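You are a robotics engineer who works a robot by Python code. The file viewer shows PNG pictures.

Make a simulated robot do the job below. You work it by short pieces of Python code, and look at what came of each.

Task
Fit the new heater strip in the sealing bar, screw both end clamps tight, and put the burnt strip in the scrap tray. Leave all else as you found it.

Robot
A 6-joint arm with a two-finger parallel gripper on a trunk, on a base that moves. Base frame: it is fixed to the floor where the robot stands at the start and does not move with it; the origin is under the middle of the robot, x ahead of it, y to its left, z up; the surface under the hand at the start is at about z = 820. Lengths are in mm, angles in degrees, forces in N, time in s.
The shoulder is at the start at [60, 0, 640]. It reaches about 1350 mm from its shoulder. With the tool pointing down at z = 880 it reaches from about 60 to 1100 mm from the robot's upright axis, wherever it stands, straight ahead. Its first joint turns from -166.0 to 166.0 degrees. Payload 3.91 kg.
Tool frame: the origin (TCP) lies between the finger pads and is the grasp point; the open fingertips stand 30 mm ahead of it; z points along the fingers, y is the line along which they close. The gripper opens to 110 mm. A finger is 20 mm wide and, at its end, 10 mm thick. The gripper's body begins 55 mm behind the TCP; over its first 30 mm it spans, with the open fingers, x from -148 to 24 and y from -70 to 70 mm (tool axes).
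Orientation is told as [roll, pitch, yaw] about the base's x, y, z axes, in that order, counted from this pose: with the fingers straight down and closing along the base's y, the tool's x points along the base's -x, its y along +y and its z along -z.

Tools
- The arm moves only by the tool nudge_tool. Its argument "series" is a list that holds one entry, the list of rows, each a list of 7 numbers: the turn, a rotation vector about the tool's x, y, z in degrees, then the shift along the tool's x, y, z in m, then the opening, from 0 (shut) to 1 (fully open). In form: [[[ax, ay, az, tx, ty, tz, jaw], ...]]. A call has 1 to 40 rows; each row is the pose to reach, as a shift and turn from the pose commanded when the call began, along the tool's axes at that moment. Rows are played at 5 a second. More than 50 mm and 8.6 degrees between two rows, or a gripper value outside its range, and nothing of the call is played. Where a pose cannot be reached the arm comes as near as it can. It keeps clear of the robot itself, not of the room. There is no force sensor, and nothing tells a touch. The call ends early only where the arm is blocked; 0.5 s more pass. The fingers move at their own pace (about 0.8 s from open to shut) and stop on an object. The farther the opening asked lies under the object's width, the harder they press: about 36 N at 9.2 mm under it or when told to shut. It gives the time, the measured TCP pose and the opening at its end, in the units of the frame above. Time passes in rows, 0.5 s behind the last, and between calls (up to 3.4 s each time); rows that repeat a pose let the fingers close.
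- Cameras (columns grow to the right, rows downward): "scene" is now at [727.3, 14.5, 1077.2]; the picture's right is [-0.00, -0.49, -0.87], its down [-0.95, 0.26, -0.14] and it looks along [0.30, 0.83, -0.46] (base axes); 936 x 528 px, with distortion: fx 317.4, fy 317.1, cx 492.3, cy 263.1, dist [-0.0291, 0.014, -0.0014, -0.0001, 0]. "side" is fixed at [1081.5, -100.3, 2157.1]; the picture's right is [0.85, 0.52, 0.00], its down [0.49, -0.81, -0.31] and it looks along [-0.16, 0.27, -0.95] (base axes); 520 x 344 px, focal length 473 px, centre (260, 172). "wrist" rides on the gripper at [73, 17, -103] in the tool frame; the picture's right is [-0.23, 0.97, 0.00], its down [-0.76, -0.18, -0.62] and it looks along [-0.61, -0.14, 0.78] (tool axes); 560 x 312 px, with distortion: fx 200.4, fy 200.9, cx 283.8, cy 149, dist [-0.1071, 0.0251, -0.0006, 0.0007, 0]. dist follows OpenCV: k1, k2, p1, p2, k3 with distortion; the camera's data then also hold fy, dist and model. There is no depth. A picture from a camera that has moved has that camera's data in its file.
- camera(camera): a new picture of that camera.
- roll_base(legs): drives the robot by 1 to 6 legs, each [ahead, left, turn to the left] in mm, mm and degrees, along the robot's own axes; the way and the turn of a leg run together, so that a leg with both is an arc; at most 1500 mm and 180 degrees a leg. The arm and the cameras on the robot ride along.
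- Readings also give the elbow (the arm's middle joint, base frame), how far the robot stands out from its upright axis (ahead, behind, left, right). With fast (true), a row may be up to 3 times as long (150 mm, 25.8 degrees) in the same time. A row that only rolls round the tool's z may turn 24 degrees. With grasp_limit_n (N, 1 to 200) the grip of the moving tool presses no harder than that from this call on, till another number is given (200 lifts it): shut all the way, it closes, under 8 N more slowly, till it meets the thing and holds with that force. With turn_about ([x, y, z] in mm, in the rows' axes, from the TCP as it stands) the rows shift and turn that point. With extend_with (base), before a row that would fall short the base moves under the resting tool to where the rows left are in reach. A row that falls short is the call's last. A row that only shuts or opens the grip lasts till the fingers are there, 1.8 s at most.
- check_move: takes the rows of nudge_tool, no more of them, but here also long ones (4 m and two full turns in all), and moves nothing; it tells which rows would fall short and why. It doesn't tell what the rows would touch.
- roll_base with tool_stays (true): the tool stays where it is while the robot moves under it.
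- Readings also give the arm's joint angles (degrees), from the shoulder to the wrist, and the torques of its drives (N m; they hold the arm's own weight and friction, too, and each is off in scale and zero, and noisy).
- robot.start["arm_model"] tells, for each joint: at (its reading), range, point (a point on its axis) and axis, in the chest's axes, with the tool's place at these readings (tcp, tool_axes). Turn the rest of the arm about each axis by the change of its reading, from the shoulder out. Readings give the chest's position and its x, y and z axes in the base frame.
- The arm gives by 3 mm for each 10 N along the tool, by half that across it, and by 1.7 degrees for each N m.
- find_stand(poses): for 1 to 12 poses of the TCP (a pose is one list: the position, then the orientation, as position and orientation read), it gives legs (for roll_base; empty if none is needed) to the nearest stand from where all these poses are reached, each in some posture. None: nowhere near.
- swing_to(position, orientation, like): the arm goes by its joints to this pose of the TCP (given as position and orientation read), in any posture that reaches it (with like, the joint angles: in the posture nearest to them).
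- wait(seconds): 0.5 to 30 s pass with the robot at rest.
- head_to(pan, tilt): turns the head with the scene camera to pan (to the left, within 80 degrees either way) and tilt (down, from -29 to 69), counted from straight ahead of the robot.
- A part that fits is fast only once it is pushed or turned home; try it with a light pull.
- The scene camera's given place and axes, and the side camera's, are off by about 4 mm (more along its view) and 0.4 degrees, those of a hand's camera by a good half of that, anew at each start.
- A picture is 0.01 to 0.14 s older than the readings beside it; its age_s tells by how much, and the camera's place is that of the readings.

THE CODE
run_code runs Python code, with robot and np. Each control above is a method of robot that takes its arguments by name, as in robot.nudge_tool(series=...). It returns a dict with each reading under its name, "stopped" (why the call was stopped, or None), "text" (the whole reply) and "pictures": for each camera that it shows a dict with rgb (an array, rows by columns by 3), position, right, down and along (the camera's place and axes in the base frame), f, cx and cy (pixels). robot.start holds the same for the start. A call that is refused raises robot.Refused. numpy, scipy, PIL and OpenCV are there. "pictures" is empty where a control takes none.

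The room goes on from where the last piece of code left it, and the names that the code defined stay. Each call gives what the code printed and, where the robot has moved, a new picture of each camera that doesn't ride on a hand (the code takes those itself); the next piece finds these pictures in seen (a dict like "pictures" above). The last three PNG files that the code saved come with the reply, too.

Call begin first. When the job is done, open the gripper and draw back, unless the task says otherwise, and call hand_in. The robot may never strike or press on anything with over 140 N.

Request:
begin()

```text
The code runs in /workdir/runs/start0.
clock: 0.0
position: [591.7, -55.7, 986.4]
orientation: [-0.1, 0.1, 0.0]
grip_width: 109.9
joint angles: [5.9, -6.0, 0.0, 105.2, 0.0, 80.8, -5.9]
joint torques: [-2.53, -16.02, -4.15, -17.09, -0.12, -0.11, 0.1]
elbow: [45.7, 5.2, 1233.4]
robot x, y, heading: [0.1, 3.3, 0.1]
stands out: [742.0, 305.0, 305.0, 305.0]
chest position: [63.1, -0.4, 640.5]
chest axes: [[1.0, 0.0, -0.0025], [0.0, 1.0, 0.0002], [0.0025, -0.0002, 1.0]]
head pan, tilt: [60.9, -17.4]
at 0 s; pictures: scene, side
```

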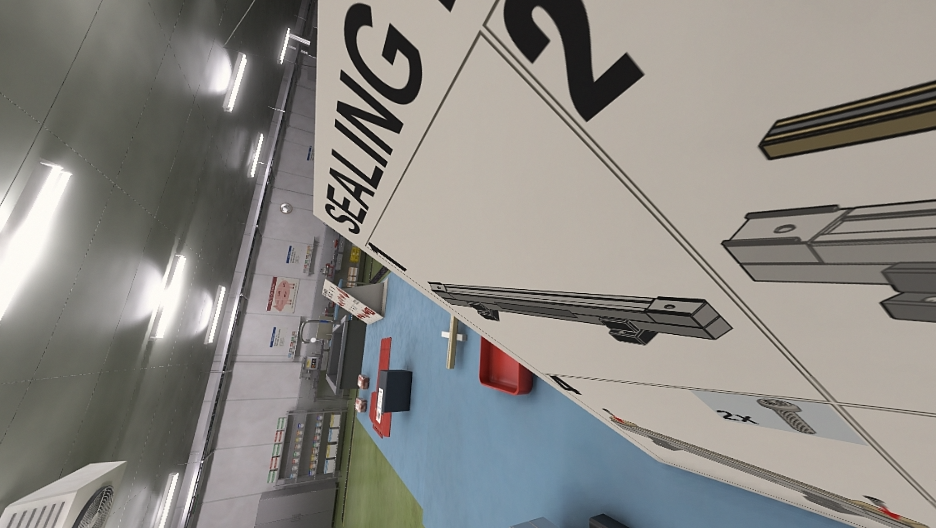

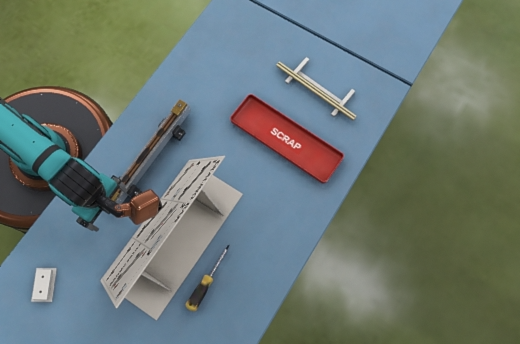

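```python
import json
from PIL import Image
for k,v in robot.start.items():
    if k!='pictures': print(k, v)
for k,v in robot.start['pictures'].items():
    print(k, {a:b for a,b in v.items() if a!='rgb'})
r=robot.camera(camera='wrist')
print(r['text'])
p=r['pictures']['wrist']
print({a:b for a,b in p.items() if a!='rgb'})
Image.fromarray(p['rgb']).resize((1120,624),Image.LANCZOS).save('w.png')
Image.fromarray(robot.start['pictures']['side']['rgb']).resize((1560,1032),Image.LANCZOS).save('s.png')
```

```text
stopped None
text clock: 0.0
position: [591.7, -55.7, 986.4]
orientation: [-0.1, 0.1, 0.0]
grip_width: 109.9
joint angles: [5.9, -6.0, 0.0, 105.2, 0.0, 80.8, -5.9]
joint torques: [-2.53, -16.02, -4.15, -17.09, -0.12, -0.11, 0.1]
elbow: [45.7, 5.2, 1233.4]
robot x, y, heading: [0.1, 3.3, 0.1]
stands out: [742.0, 305.0, 305.0, 305.0]
chest position: [63.1, -0.4, 640.5]
chest axes: [[1.0, 0.0, -0.0025], [0.0, 1.0, 0.0002], [0.0025, -0.0002, 1.0]]
head pan, tilt: [60.9, -17.4]
clock 0.0
position [591.7, -55.7, 986.4]
orientation [-0.1, 0.1, 0.0]
grip_width 109.9
joint angles [5.9, -6.0, 0.0, 105.2, 0.0, 80.8, -5.9]
joint torques [-2.53, -16.02, -4.15, -17.09, -0.12, -0.11, 0.1]
elbow [45.7, 5.2, 1233.4]
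robot x, y, heading [0.1, 3.3, 0.1]
stands out [742.0, 305.0, 305.0, 305.0]
chest position [63.1, -0.4, 640.5]
chest axes [[1.0, 0.0, -0.0025], [0.0, 1.0, 0.0002], [0.0025, -0.0002, 1.0]]
head pan, tilt [60.9, -17.4]
arm_model {'at': [5.93, -6.04, 0.0, 105.19, 0.0, 80.76, -5.93], 'range': [[-164.0, 164.0], [-84.0, 118.0], [0.0, 0.0], [2.0, 147.0], [-164.0, 164.0], [-115.0, 115.0], [-172.0, 172.0]], 'point': [[-1.2, 0.1, -149.3], [-1.6, 0.1, 0.7], [-20.7, 2.1, 177.5], [-19.5, 1.9, 595.0], [159.8, -16.7, 613.3], [525.3, -54.7, 555.1], [525.6, -54.7, 485.1]], 'axis': [[0.0025, -0.0002, -1.0], [0.1033, 0.9947, 0.0001], [0.0, 0.0, 0.0], [0.1033, 0.9947, 0.0001], [0.9824, -0.102, -0.1564], [0.1033, 0.9947, 0.0002], [0.0041, -0.0002, -1.0]], 'slides': [False, False, False, False, False, False, False], 'tcp': [526.2, -54.7, 350.1], 'tool_axes': [[-1.0, 0.0, -0.0041], [0.0, 1.0, -0.0002], [0.0041, -0.0002, -1.0]]}
scene {'position': array([ 727.3,   14.5, 1077.2]), 'right': array([-8.000e-04, -4.856e-01, -8.742e-01]), 'down': array([-0.9546,  0.2608, -0.144 ]), 'along': array([ 0.2979,  0.8343, -0.4638]), 'f': 317.4, 'cx': 492.3, 'cy': 263.1, 'fy': 317.1, 'dist': array([-0.0291,  0.014 , -0.0014, -0.0001,  0.    ]), 'model': 'radial', 'age_s': 0.022}
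wrist {'position': array([ 518.4,  -37.7, 1089.3]), 'right': array([0.227 , 0.9738, 0.0015]), 'down': array([ 0.7626, -0.1787,  0.6216]), 'along': array([ 0.6057, -0.1401, -0.7833]), 'f': 200.4, 'cx': 283.8, 'cy': 149.0, 'fy': 200.9, 'dist': array([-0.1071,  0.0251, -0.0006,  0.0007,  0.    ]), 'model': 'radial', 'age_s': 0.03}
side {'position': array([1081.5, -100.3, 2157.1]), 'right': array([0.8536, 0.5209, 0.    ]), 'down': array([ 0.4949, -0.8109, -0.3123]), 'along': array([-0.1627,  0.2666, -0.95  ]), 'f': 472.6, 'cx': 260.0, 'cy': 172.0, 'age_s': 0.031}
taken
{'position': array([ 518.4,  -37.7, 1089.3]), 'right': array([0.227 , 0.9738, 0.0015]), 'down': array([ 0.7626, -0.1787,  0.6216]), 'along': array([ 0.6057, -0.1401, -0.7833]), 'f': 200.4, 'cx': 283.8, 'cy': 149.0, 'fy': 200.9, 'dist': array([-0.1071,  0.0251, -0.0006,  0.0007,  0.    ]), 'model': 'radial', 'age_s': 0.03}
at 0 s; pictures: w.png, s.png
```

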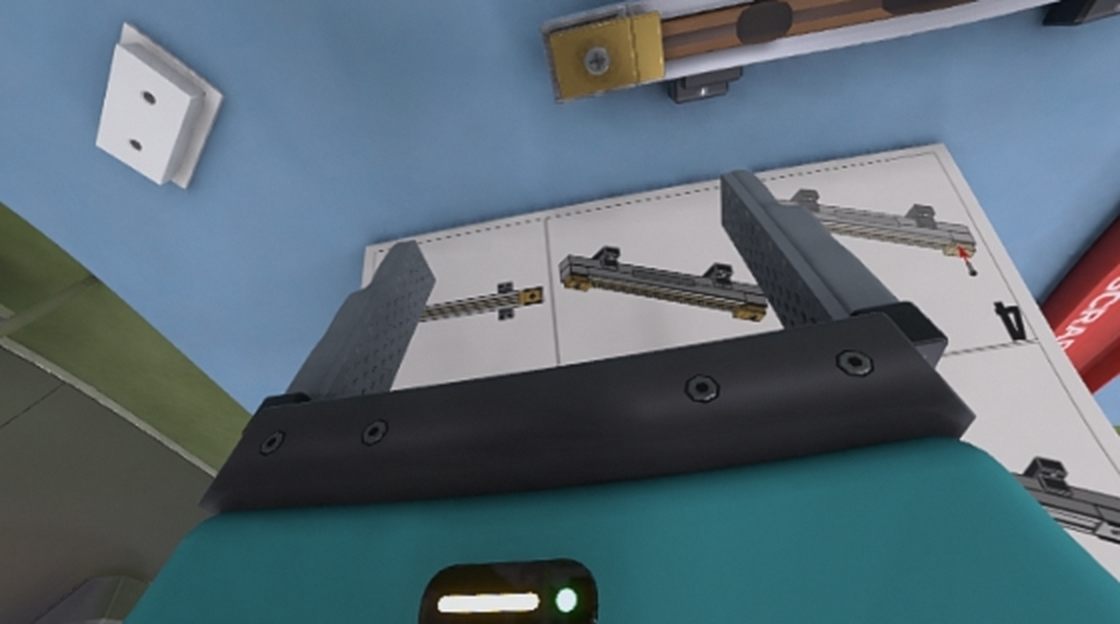

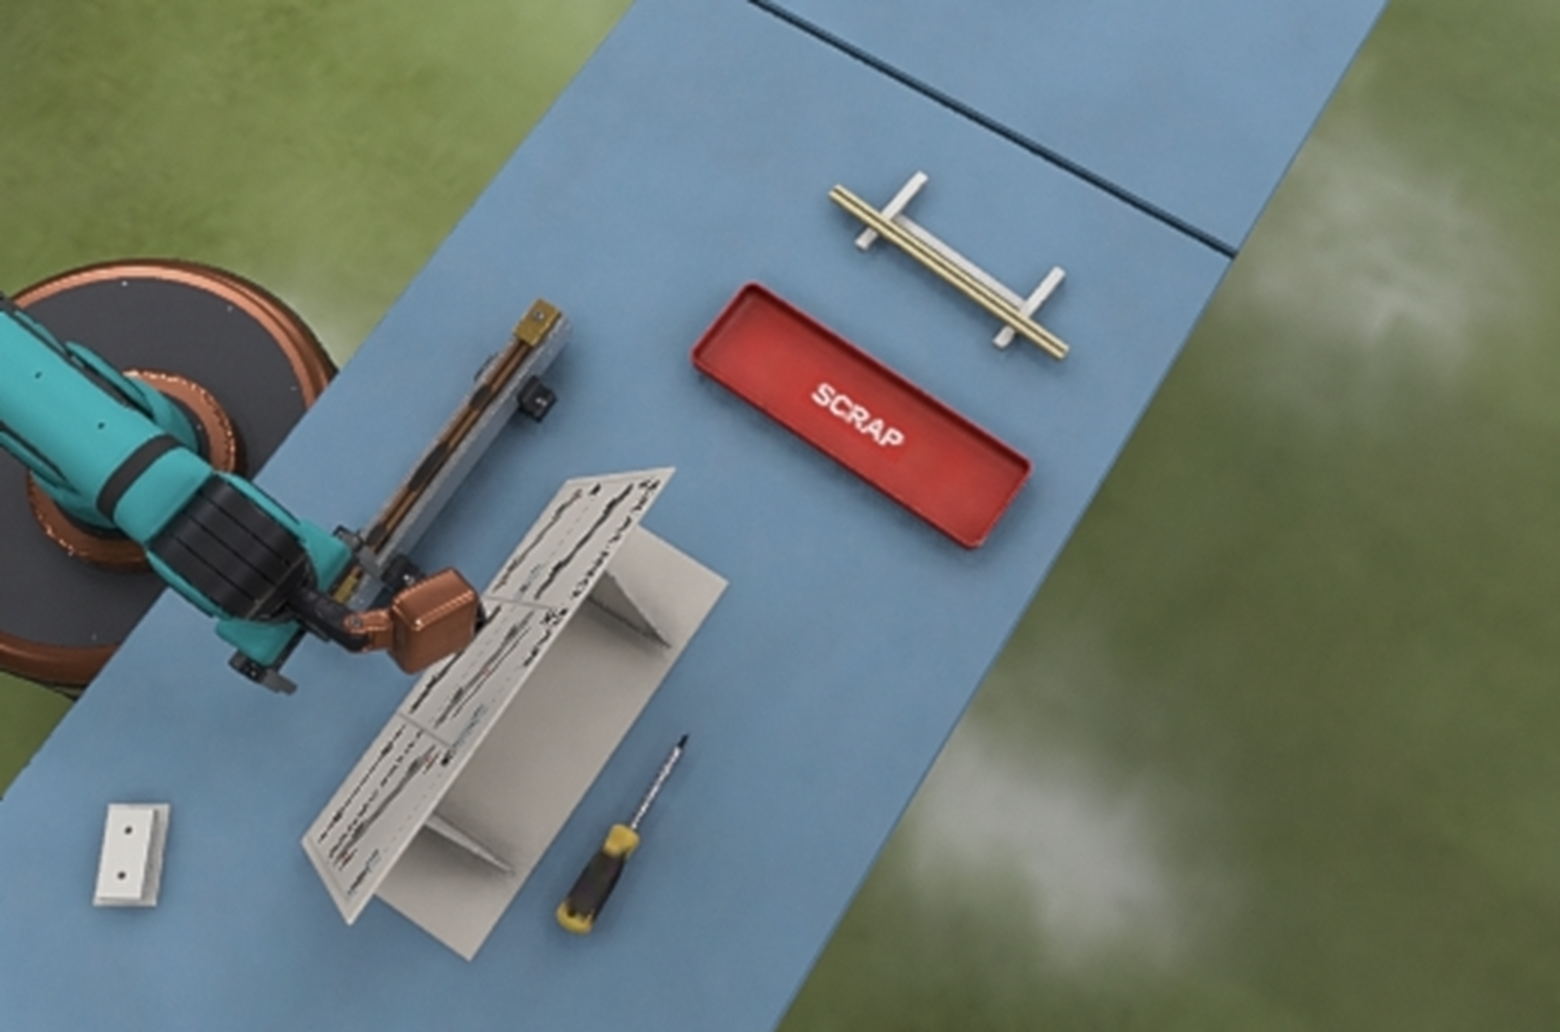

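```python
import cv2
from scipy.spatial.transform import Rotation as Rot
from PIL import ImageDraw
np.set_printoptions(precision=2,suppress=True,linewidth=150)
R0=np.diag([-1.,1,-1])
def o2R(o): return Rot.from_euler('xyz',o,degrees=True).as_matrix()@R0
def R2o(R): return Rot.from_matrix(R@R0.T).as_euler('xyz',degrees=True)
def Kof(p): return np.array([[p['f'],0,p['cx']],[0,p.get('fy',p['f']),p['cy']],[0,0,1.]])
def Dof(p): return np.array(p.get('dist',np.zeros(5)),float)
def Cof(p): return np.array([p['right'],p['down'],p['along']],float).T
def ray(p,u,v):
    x=cv2.undistortPointsIter(np.array([[[u,v]]],float),Kof(p),Dof(p),None,None,(3,100,1e-9))[0,0]
    d=Cof(p)@np.array([x[0],x[1],1.]); return np.array(p['position'],float),d/np.linalg.norm(d)
def onz(p,u,v,z):
    o,d=ray(p,u,v); return o+d*(z-o[2])/d[2]
def proj(p,P):
    P=np.atleast_2d(np.array(P,float)); Q=(P-p['position'])@Cof(p)
    return cv2.projectPoints(Q.reshape(-1,1,3),np.zeros(3),np.zeros(3),Kof(p),Dof(p))[0][:,0]
def tri(obs):
    A=np.zeros((3,3));b=np.zeros(3);rs=[]
    for p,u,v in obs:
        o,d=ray(p,u,v);M=np.eye(3)-np.outer(d,d);A+=M;b+=M@o;rs.append((o,M))
    X=np.linalg.solve(A,b); return X,[round(float(np.linalg.norm(M@(X-o))),2) for o,M in rs]
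sd=robot.start['pictures']['side']
for n,(u,v,z) in dict(sign_tl=(675,468,1050),sign_tr=(352,922,1050),sign_bl=(568,482,820),sign_br=(303,842,820),sign_base=(728,582,820),sign_base2=(470,960,820),sd_tip=(686,737,825),sd_end=(570,928,835),clampL=(540,316,870),block1=(128,830,845),block2=(122,875,845),tray1=(752,283,835),tray2=(1032,465,835),tray3=(978,548,835),tray4=(692,357,835),strip1=(832,191,850),strip2=(1067,353,850),tab1=(635,0,820),tab2=(0,800,820),tab3=(1238,258,820),tab4=(775,1030,820)).items():
    print(n,onz(sd,u/3,v/3,z))
```

```text
sign_tl [ 795.52  200.77 1050.  ]
sign_tr [ 784.7  -231.15 1050.  ]
sign_bl [652.78 195.   820.  ]
sign_br [ 641.71 -224.75  820.  ]
sign_base [844.49 190.46 820.  ]
sign_base2 [ 833.48 -229.49  820.  ]
sd_tip [891.89  40.64 825.  ]
sd_end [ 896.9  -158.98  835.  ]
clampL [545.88 315.71 870.  ]
block1 [ 507.77 -296.68  845.  ]
block2 [ 528.72 -330.41  845.  ]
tray1 [697.69 472.83 835.  ]
tray2 [1040.96  446.63  835.  ]
tray3 [1036.85  343.2   835.  ]
tray4 [689.65 369.61 835.  ]
strip1 [717.17 601.43 850.  ]
strip2 [1014.57  565.01  850.  ]
tab1 [393.85 712.58 820.  ]
tab2 [ 377.44 -341.17  820.  ]
tab3 [1115.91  771.61  820.  ]
tab4 [1098.74 -137.04  820.  ]
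at 0 s; pictures: none, as the robot has not moved
```

```python
S={'p':np.array(robot.start['position'],float),'R':o2R(robot.start['orientation']),'g':1.0,'last':robot.start}
def meas(r=None):
    r=r or S['last']; return np.array(r['position'],float),o2R(r['orientation'])
def rep(r,tag=''):
    S['last']=r
    p,R=meas(r)
    e=p-S['p']; er=Rot.from_matrix(R@S['R'].T).as_rotvec(degrees=True)
    print(tag,'t',r['clock'],'pos',p,'ori',r['orientation'],'grip',r['grip_width'],'err',e,er,'J',r['joint angles'],('STOP '+str(r['stopped'])) if r['stopped'] else '')
def rows_for(poses):
    rows=[]
    for p,R,g in poses:
        rv=Rot.from_matrix(S['R'].T@R).as_rotvec(degrees=True)
        t=S['R'].T@(np.array(p)-S['p'])/1000
        rows.append([float(x) for x in list(rv)+list(t)+[g]])
    return rows
def interp(p0,R0_,p1,R1,g,step=30,astep=7,n=None):
    rv=Rot.from_matrix(R0_.T@R1).as_rotvec()
    if n is None: n=max(1,int(np.ceil(np.linalg.norm(p1-p0)/step-1e-9)),int(np.ceil(np.degrees(np.linalg.norm(rv))/astep-1e-9)))
    return [(p0+(p1-p0)*(i+1)/n,R0_@Rot.from_rotvec(rv*(i+1)/n).as_matrix(),g) for i in range(n)]
def play(poses,quiet=False,**kw):
    for i in range(0,len(poses),40):
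        ch=poses[i:i+40]
        r=robot.nudge_tool(series=[rows_for(ch)],**kw)
        S['p'],S['R'],S['g']=np.array(ch[-1][0],float),ch[-1][1],ch[-1][2]
        S['last']=r
        if r['stopped']:
            rep(r); print(r['text']); S['p'],S['R']=meas(r); raise RuntimeError('stopped')
    if not quiet: rep(r)
    return r
def move(p=None,R=None,g=None,step=30,astep=7,hold=0,quiet=False,**kw):
    p=S['p'] if p is None else np.array(p,float)
    R=S['R'] if R is None else (np.array(R) if np.array(R).shape==(3,3) else o2R(R))
    g=S['g'] if g is None else g
    ps=interp(S['p'],S['R'],p,R,g,step,astep); ps+= [ps[-1]]*hold
    return play(ps,quiet=quiet,**kw)
def check(targets):
    ps=[];p,R=S['p'],S['R']
    for t in targets:
        R1=np.array(t[1]) if np.array(t[1]).shape==(3,3) else o2R(t[1])
        ps+=interp(p,R,np.array(t[0],float),R1,S['g'],step=100,astep=25); p,R=np.array(t[0],float),R1
    print(robot.check_move(series=[rows_for(ps)])['text'])
PICS={}
def cam(name,tag=None,scale=2,crop=None,save=True):
    r=robot.camera(camera=name); p=r['pictures'][name]
    p['tcp'],p['R']=meas()
    if tag: PICS[tag]=p
    if save: show(p,(tag or name),scale,crop)
    return p
def show(p,tag,scale=2,crop=None,pts=None,grid=0):
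    im=Image.fromarray(p['rgb']); x0=y0=0
    if crop: im=im.crop(crop); x0,y0=crop[:2]
    im=im.resize((int(im.width*scale),int(im.height*scale)),Image.BICUBIC)
    d=ImageDraw.Draw(im)
    if grid:
        for u in range((x0//grid+1)*grid,int(x0+im.width/scale),grid):
            X=(u-x0+.5)*scale; d.line([X,0,X,8],fill=(255,255,0)); d.text((X+2,8),str(u),fill=(255,255,0))
        for v in range((y0//grid+1)*grid,int(y0+im.height/scale),grid):
            Y=(v-y0+.5)*scale; d.line([0,Y,8,Y],fill=(255,255,0)); d.text((10,Y-5),str(v),fill=(255,255,0))
    if pts is not None:
        for u,v in pts:
            X=(u-x0+.5)*scale;Y=(v-y0+.5)*scale
            d.line([X-4,Y,X+4,Y],fill=(255,0,0));d.line([X,Y-4,X,Y+4],fill=(255,0,0))
    im.save(tag+'.png')
move([520,-40,1040])
check([([500,-15,1000],[0,-45,0])])
move([500,-15,1000],[0,-45,0])
r=robot.head_to(pan=0,tilt=0); rep(r)
p=cam('scene','sign1',scale=2)
print({a:b for a,b in p.items() if a!='rgb'})
```

```text
t 1.2 pos [ 518.5  -39.  1041. ] ori [-0.1, -0.1, 0.0] grip 109.9 err [-1.5  1.   1. ] [ 0.  -0.2 -0. ] J [4.8, -13.2, 0.0, 106.0, 0.0, 87.1, -4.9] 
every row is in reach
 t 3.9 pos [ 500.4  -14.4 1001.9] ori [0.1, -45.0, -0.1] grip 109.9 err [0.4 0.6 1.9] [ 0.07 -0.   -0.03] J [2.8, -29.6, 0.0, 127.7, 3.4, 37.0, -4.6] 
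 t 5.6 pos [ 500.4  -14.4 1001.9] ori [0.1, -45.0, -0.1] grip 109.9 err [0.4 0.6 1.9] [ 0.07 -0.   -0.03] J [2.8, -29.6, 0.0, 127.7, 3.4, 37.0, -4.6] 
{'position': array([ 551.1,  -14.6, 1106.7]), 'right': array([-0., -1., -0.]), 'down': array([-0.71,  0.  , -0.71]), 'along': array([ 0.71, -0.  , -0.71]), 'f': 317.4, 'cx': 492.3, 'cy': 263.1, 'fy': 317.1, 'dist': array([-0.03,  0.01, -0.  , -0.  ,  0.  ]), 'model': 'radial', 'age_s': 0.032, 'tcp': array([ 500.4,  -14.4, 1001.9]), 'R': array([[-0.71,  0.  ,  0.71],
       [ 0.  ,  1.  ,  0.  ],
       [-0.71,  0.  , -0.71]])}
at 6 s; pictures: scene, side, sign1.png
```

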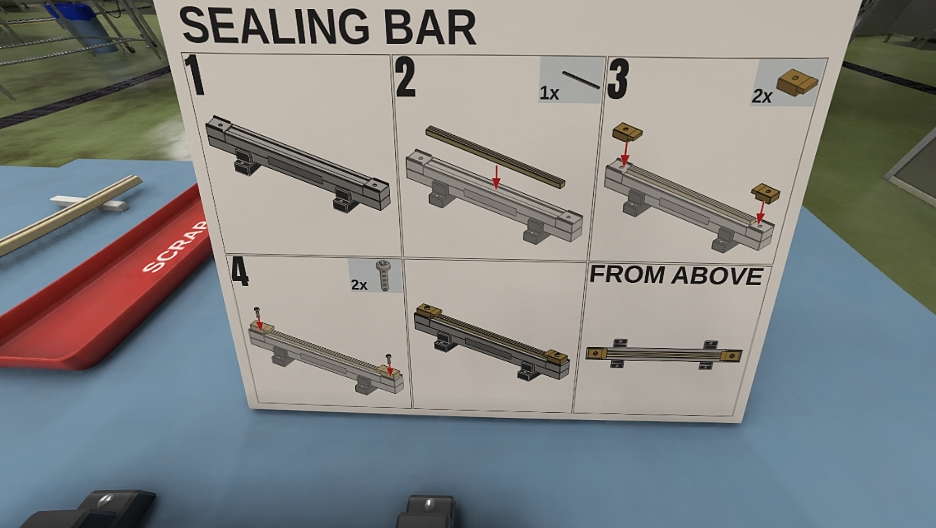

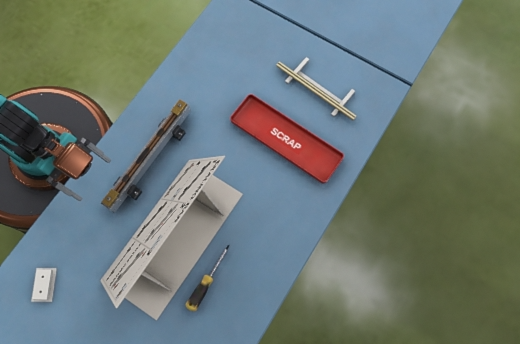

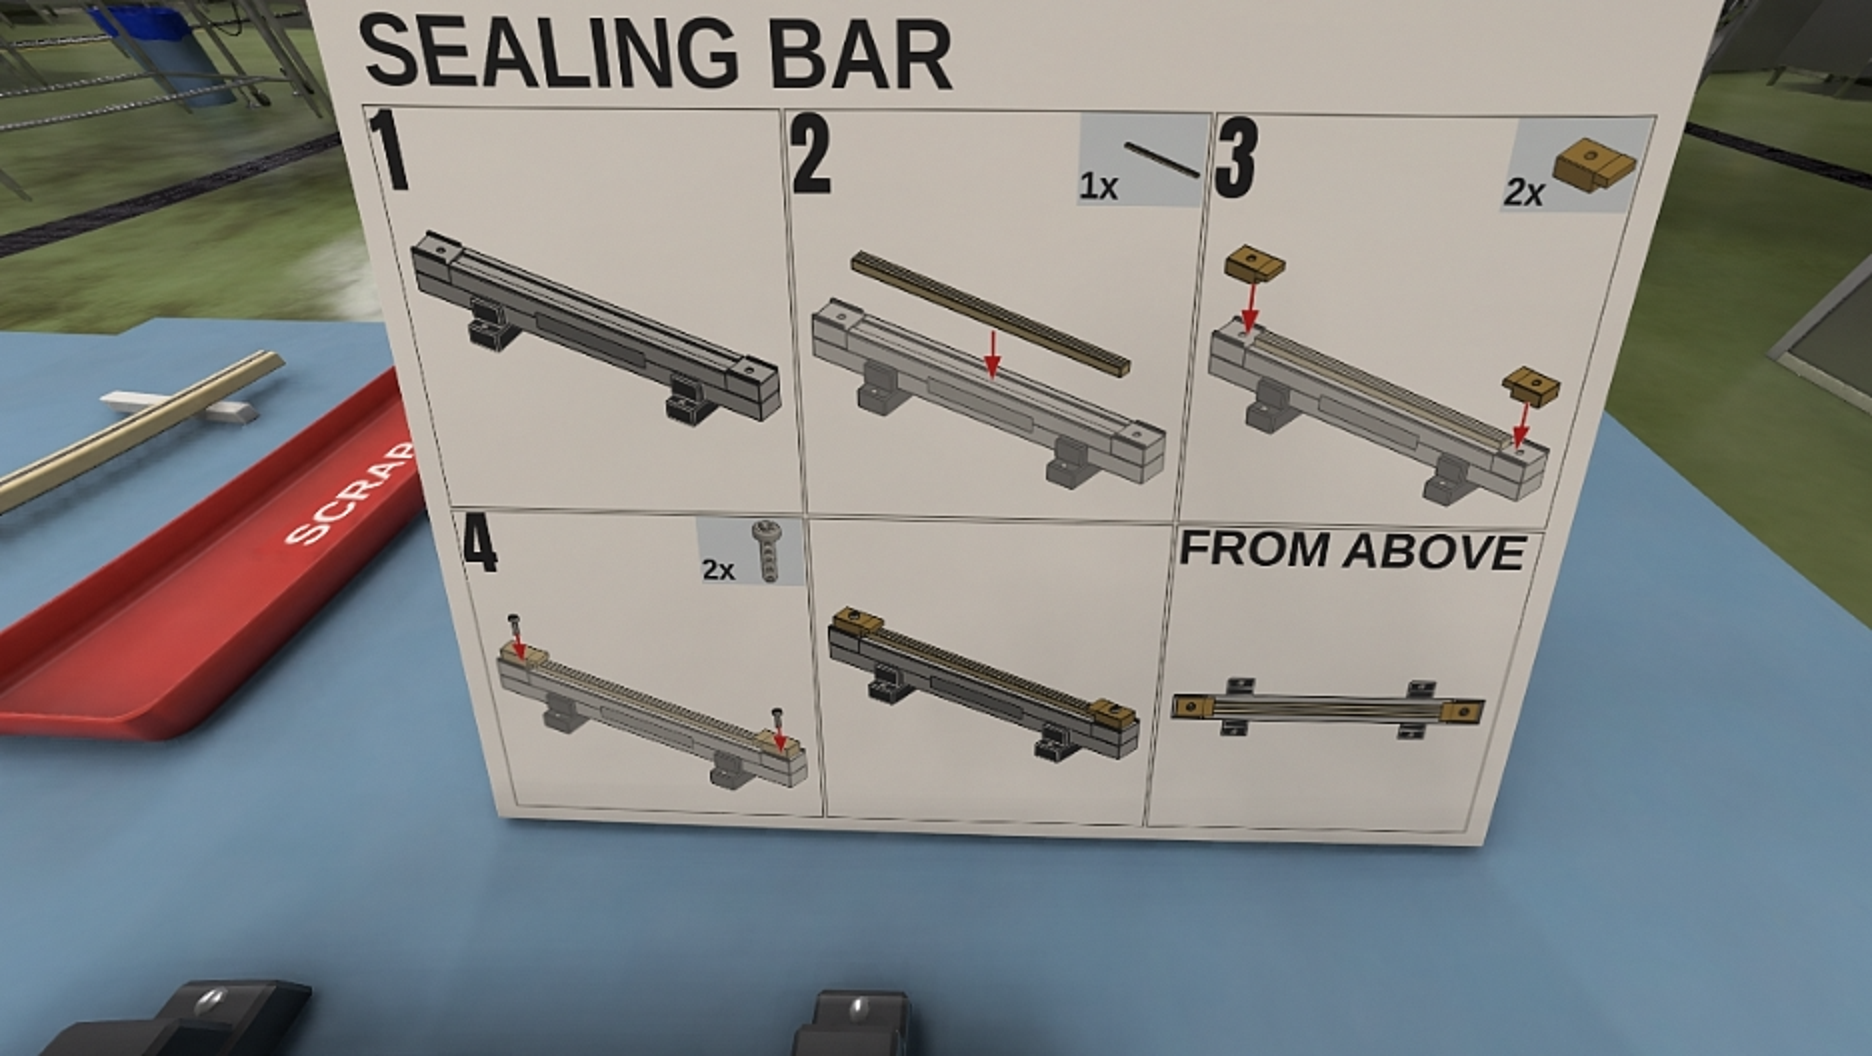

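```python
show(PICS['sign1'],'a',4,(400,50,840,270))
show(PICS['sign1'],'b',4,(220,250,790,420))
move([450,130,1000],[0,-10,0])
r=robot.head_to(pan=0,tilt=10); rep(r)
p=cam('scene','bar1',scale=2)
print(p['position'],p['R'].T@(p['position']-p['tcp']))
```

```text
t 8.0 pos [447.9 131.8 998.5] ori [0.2, -10.0, -0.2] grip 109.9 err [-2.1  1.8 -1.5] [ 0.2  -0.   -0.17] J [-20.4, -21.5, 0.0, 117.0, -3.4, 75.1, 21.1] 
 t 9.1 pos [448.  131.8 998.4] ori [0.2, -10.0, -0.2] grip 109.9 err [-2.   1.8 -1.6] [ 0.2  -0.   -0.17] J [-20.4, -21.5, 0.0, 117.0, -3.4, 75.1, 21.0] 
[ 534.3  130.8 1051.1] [-94.14  -0.57 -36.92]
at 9 s; pictures: scene, side, a.png, bar1.png
```

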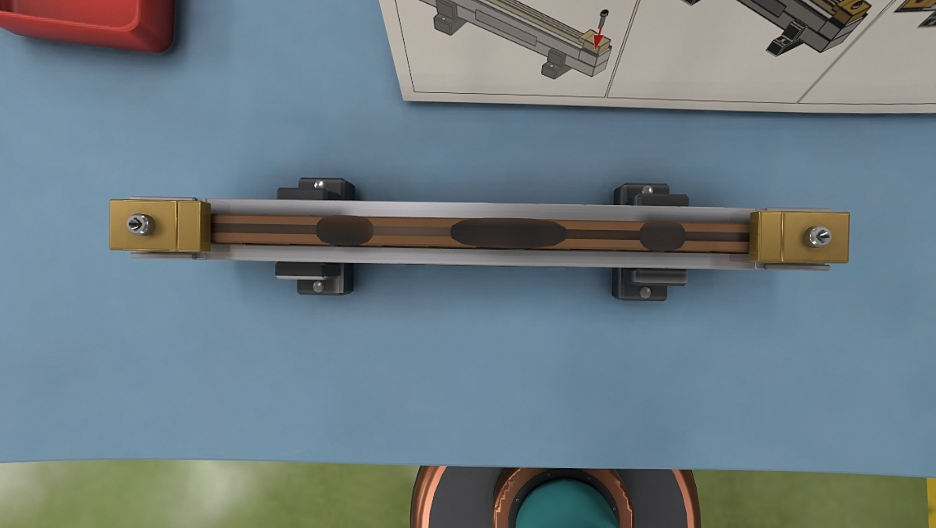

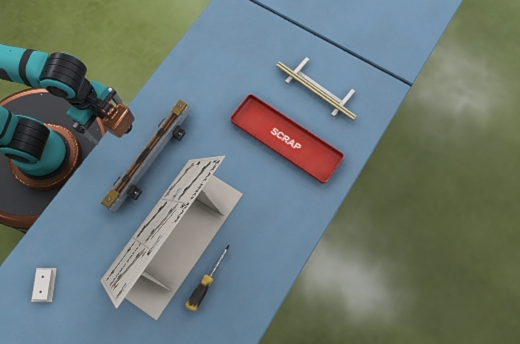

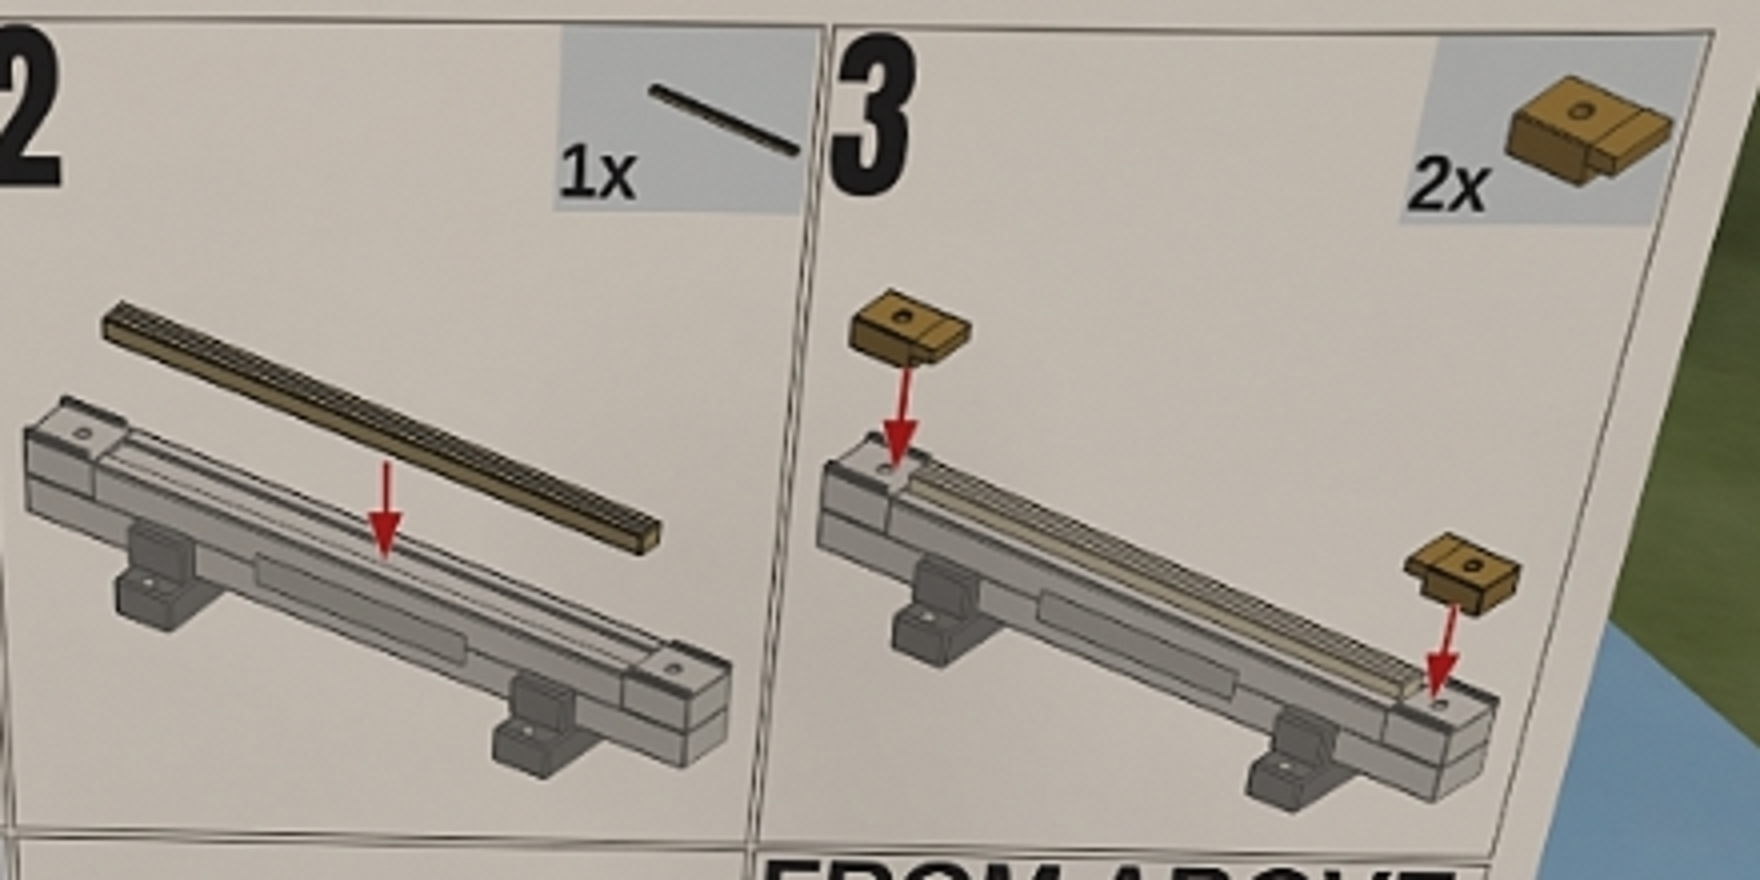

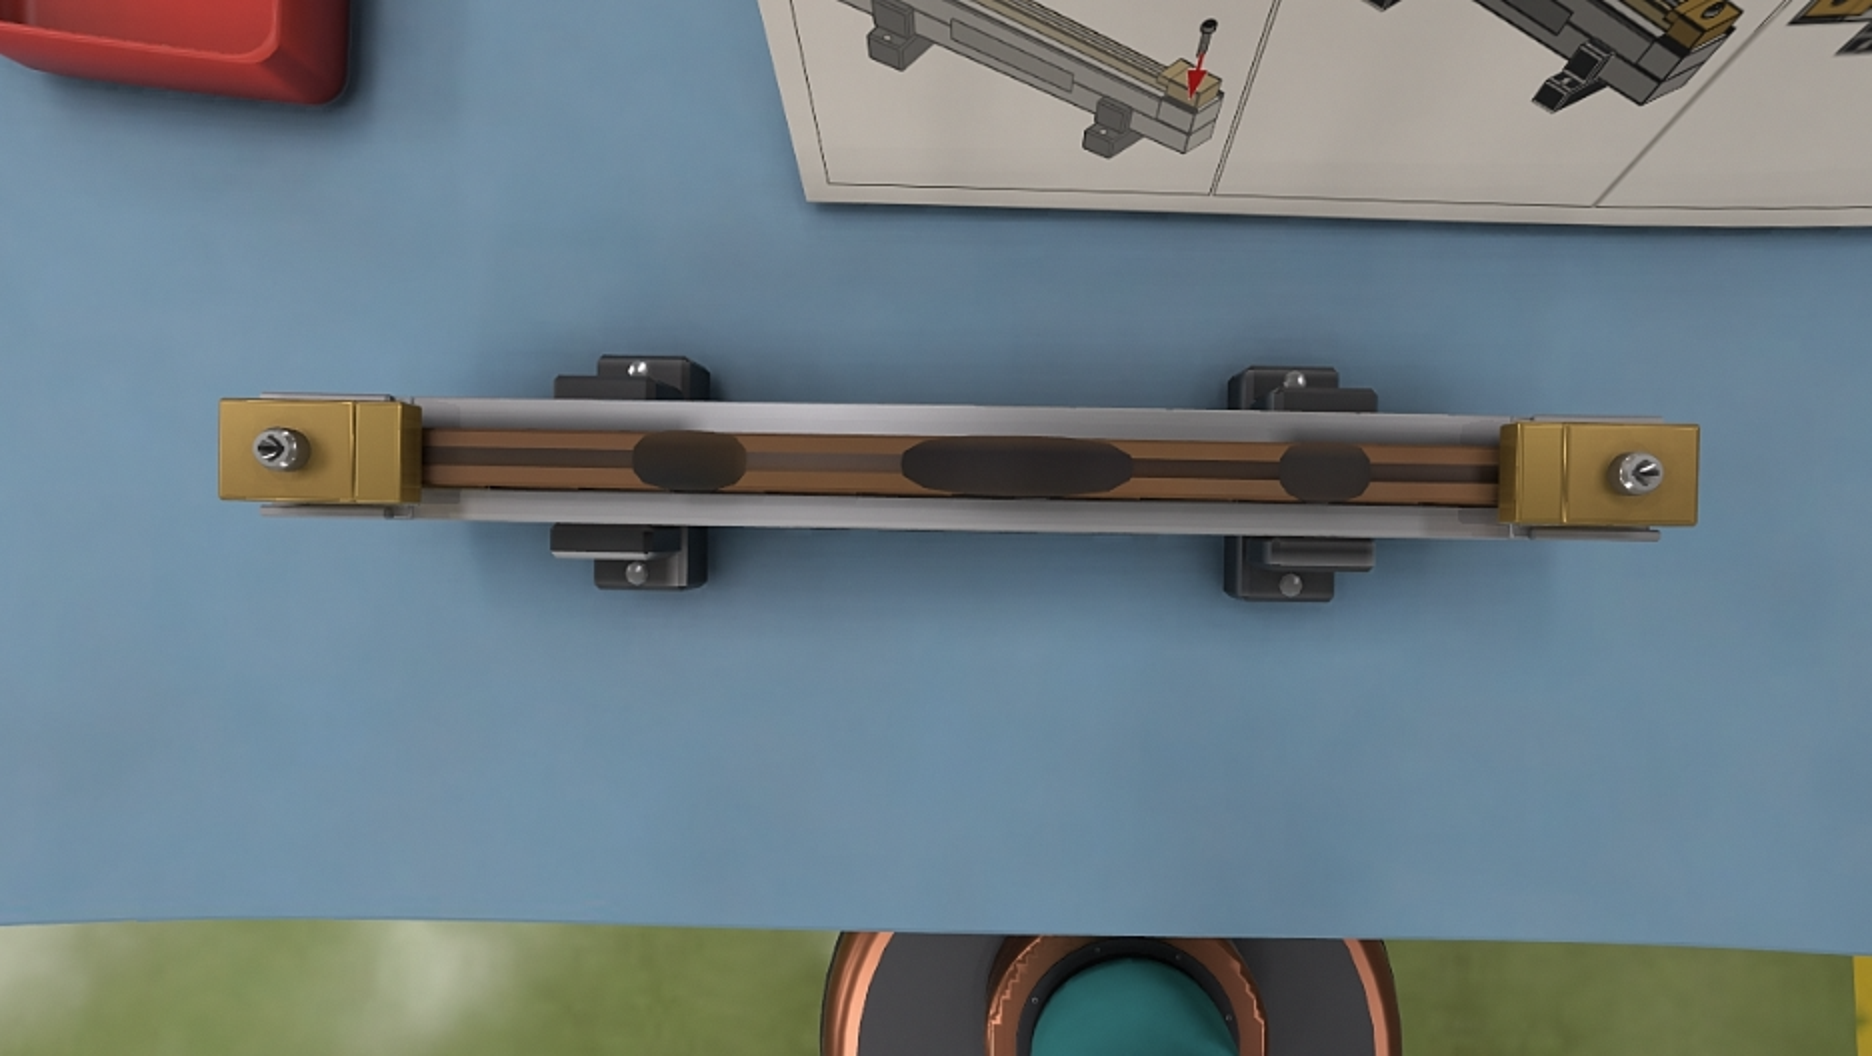

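```python
move([450,300,990],[0,-10,0])
p=cam('scene','bar2',scale=2)
move([450,-30,990],[0,-10,0])
p=cam('scene','bar3',scale=2)
check([([420,130,930],[0,-55,0])])
move([420,130,990],[0,-30,0])
move([420,130,930],[0,-55,0])
p=cam('scene','bar4',scale=2)
```

```text
t 10.8 pos [447.6 301.9 989.7] ori [0.1, -10.0, -0.2] grip 109.9 err [-2.4  1.9 -0.3] [ 0.1  -0.   -0.18] J [-40.5, -12.8, 0.0, 111.3, -6.7, 73.8, 42.0] 
 t 13.6 pos [450.3 -30.7 989.1] ori [0.4, -10.1, -0.1] grip 109.9 err [ 0.3 -0.7 -0.9] [ 0.39 -0.1  -0.03] J [5.1, -23.6, 0.0, 119.4, 1.3, 74.2, -5.3] 
every row is in reach
 t 15.3 pos [418.3 130.4 989.9] ori [0.2, -30.0, -0.1] grip 109.9 err [-1.7  0.4 -0.1] [ 0.17 -0.    0.  ] J [-27.1, -30.8, 0.0, 126.1, -15.4, 58.3, 32.1] 
 t 16.7 pos [417.2 130.9 930.9] ori [0.0, -55.3, 0.0] grip 109.9 err [-2.8  0.9  0.9] [ 0.  -0.3 -0. ] J [-34.9, -35.9, 0.0, 141.1, -51.7, 37.0, 67.0]
at 17 s; pictures: scene, side, bar2.png, bar3.png, bar4.png
```

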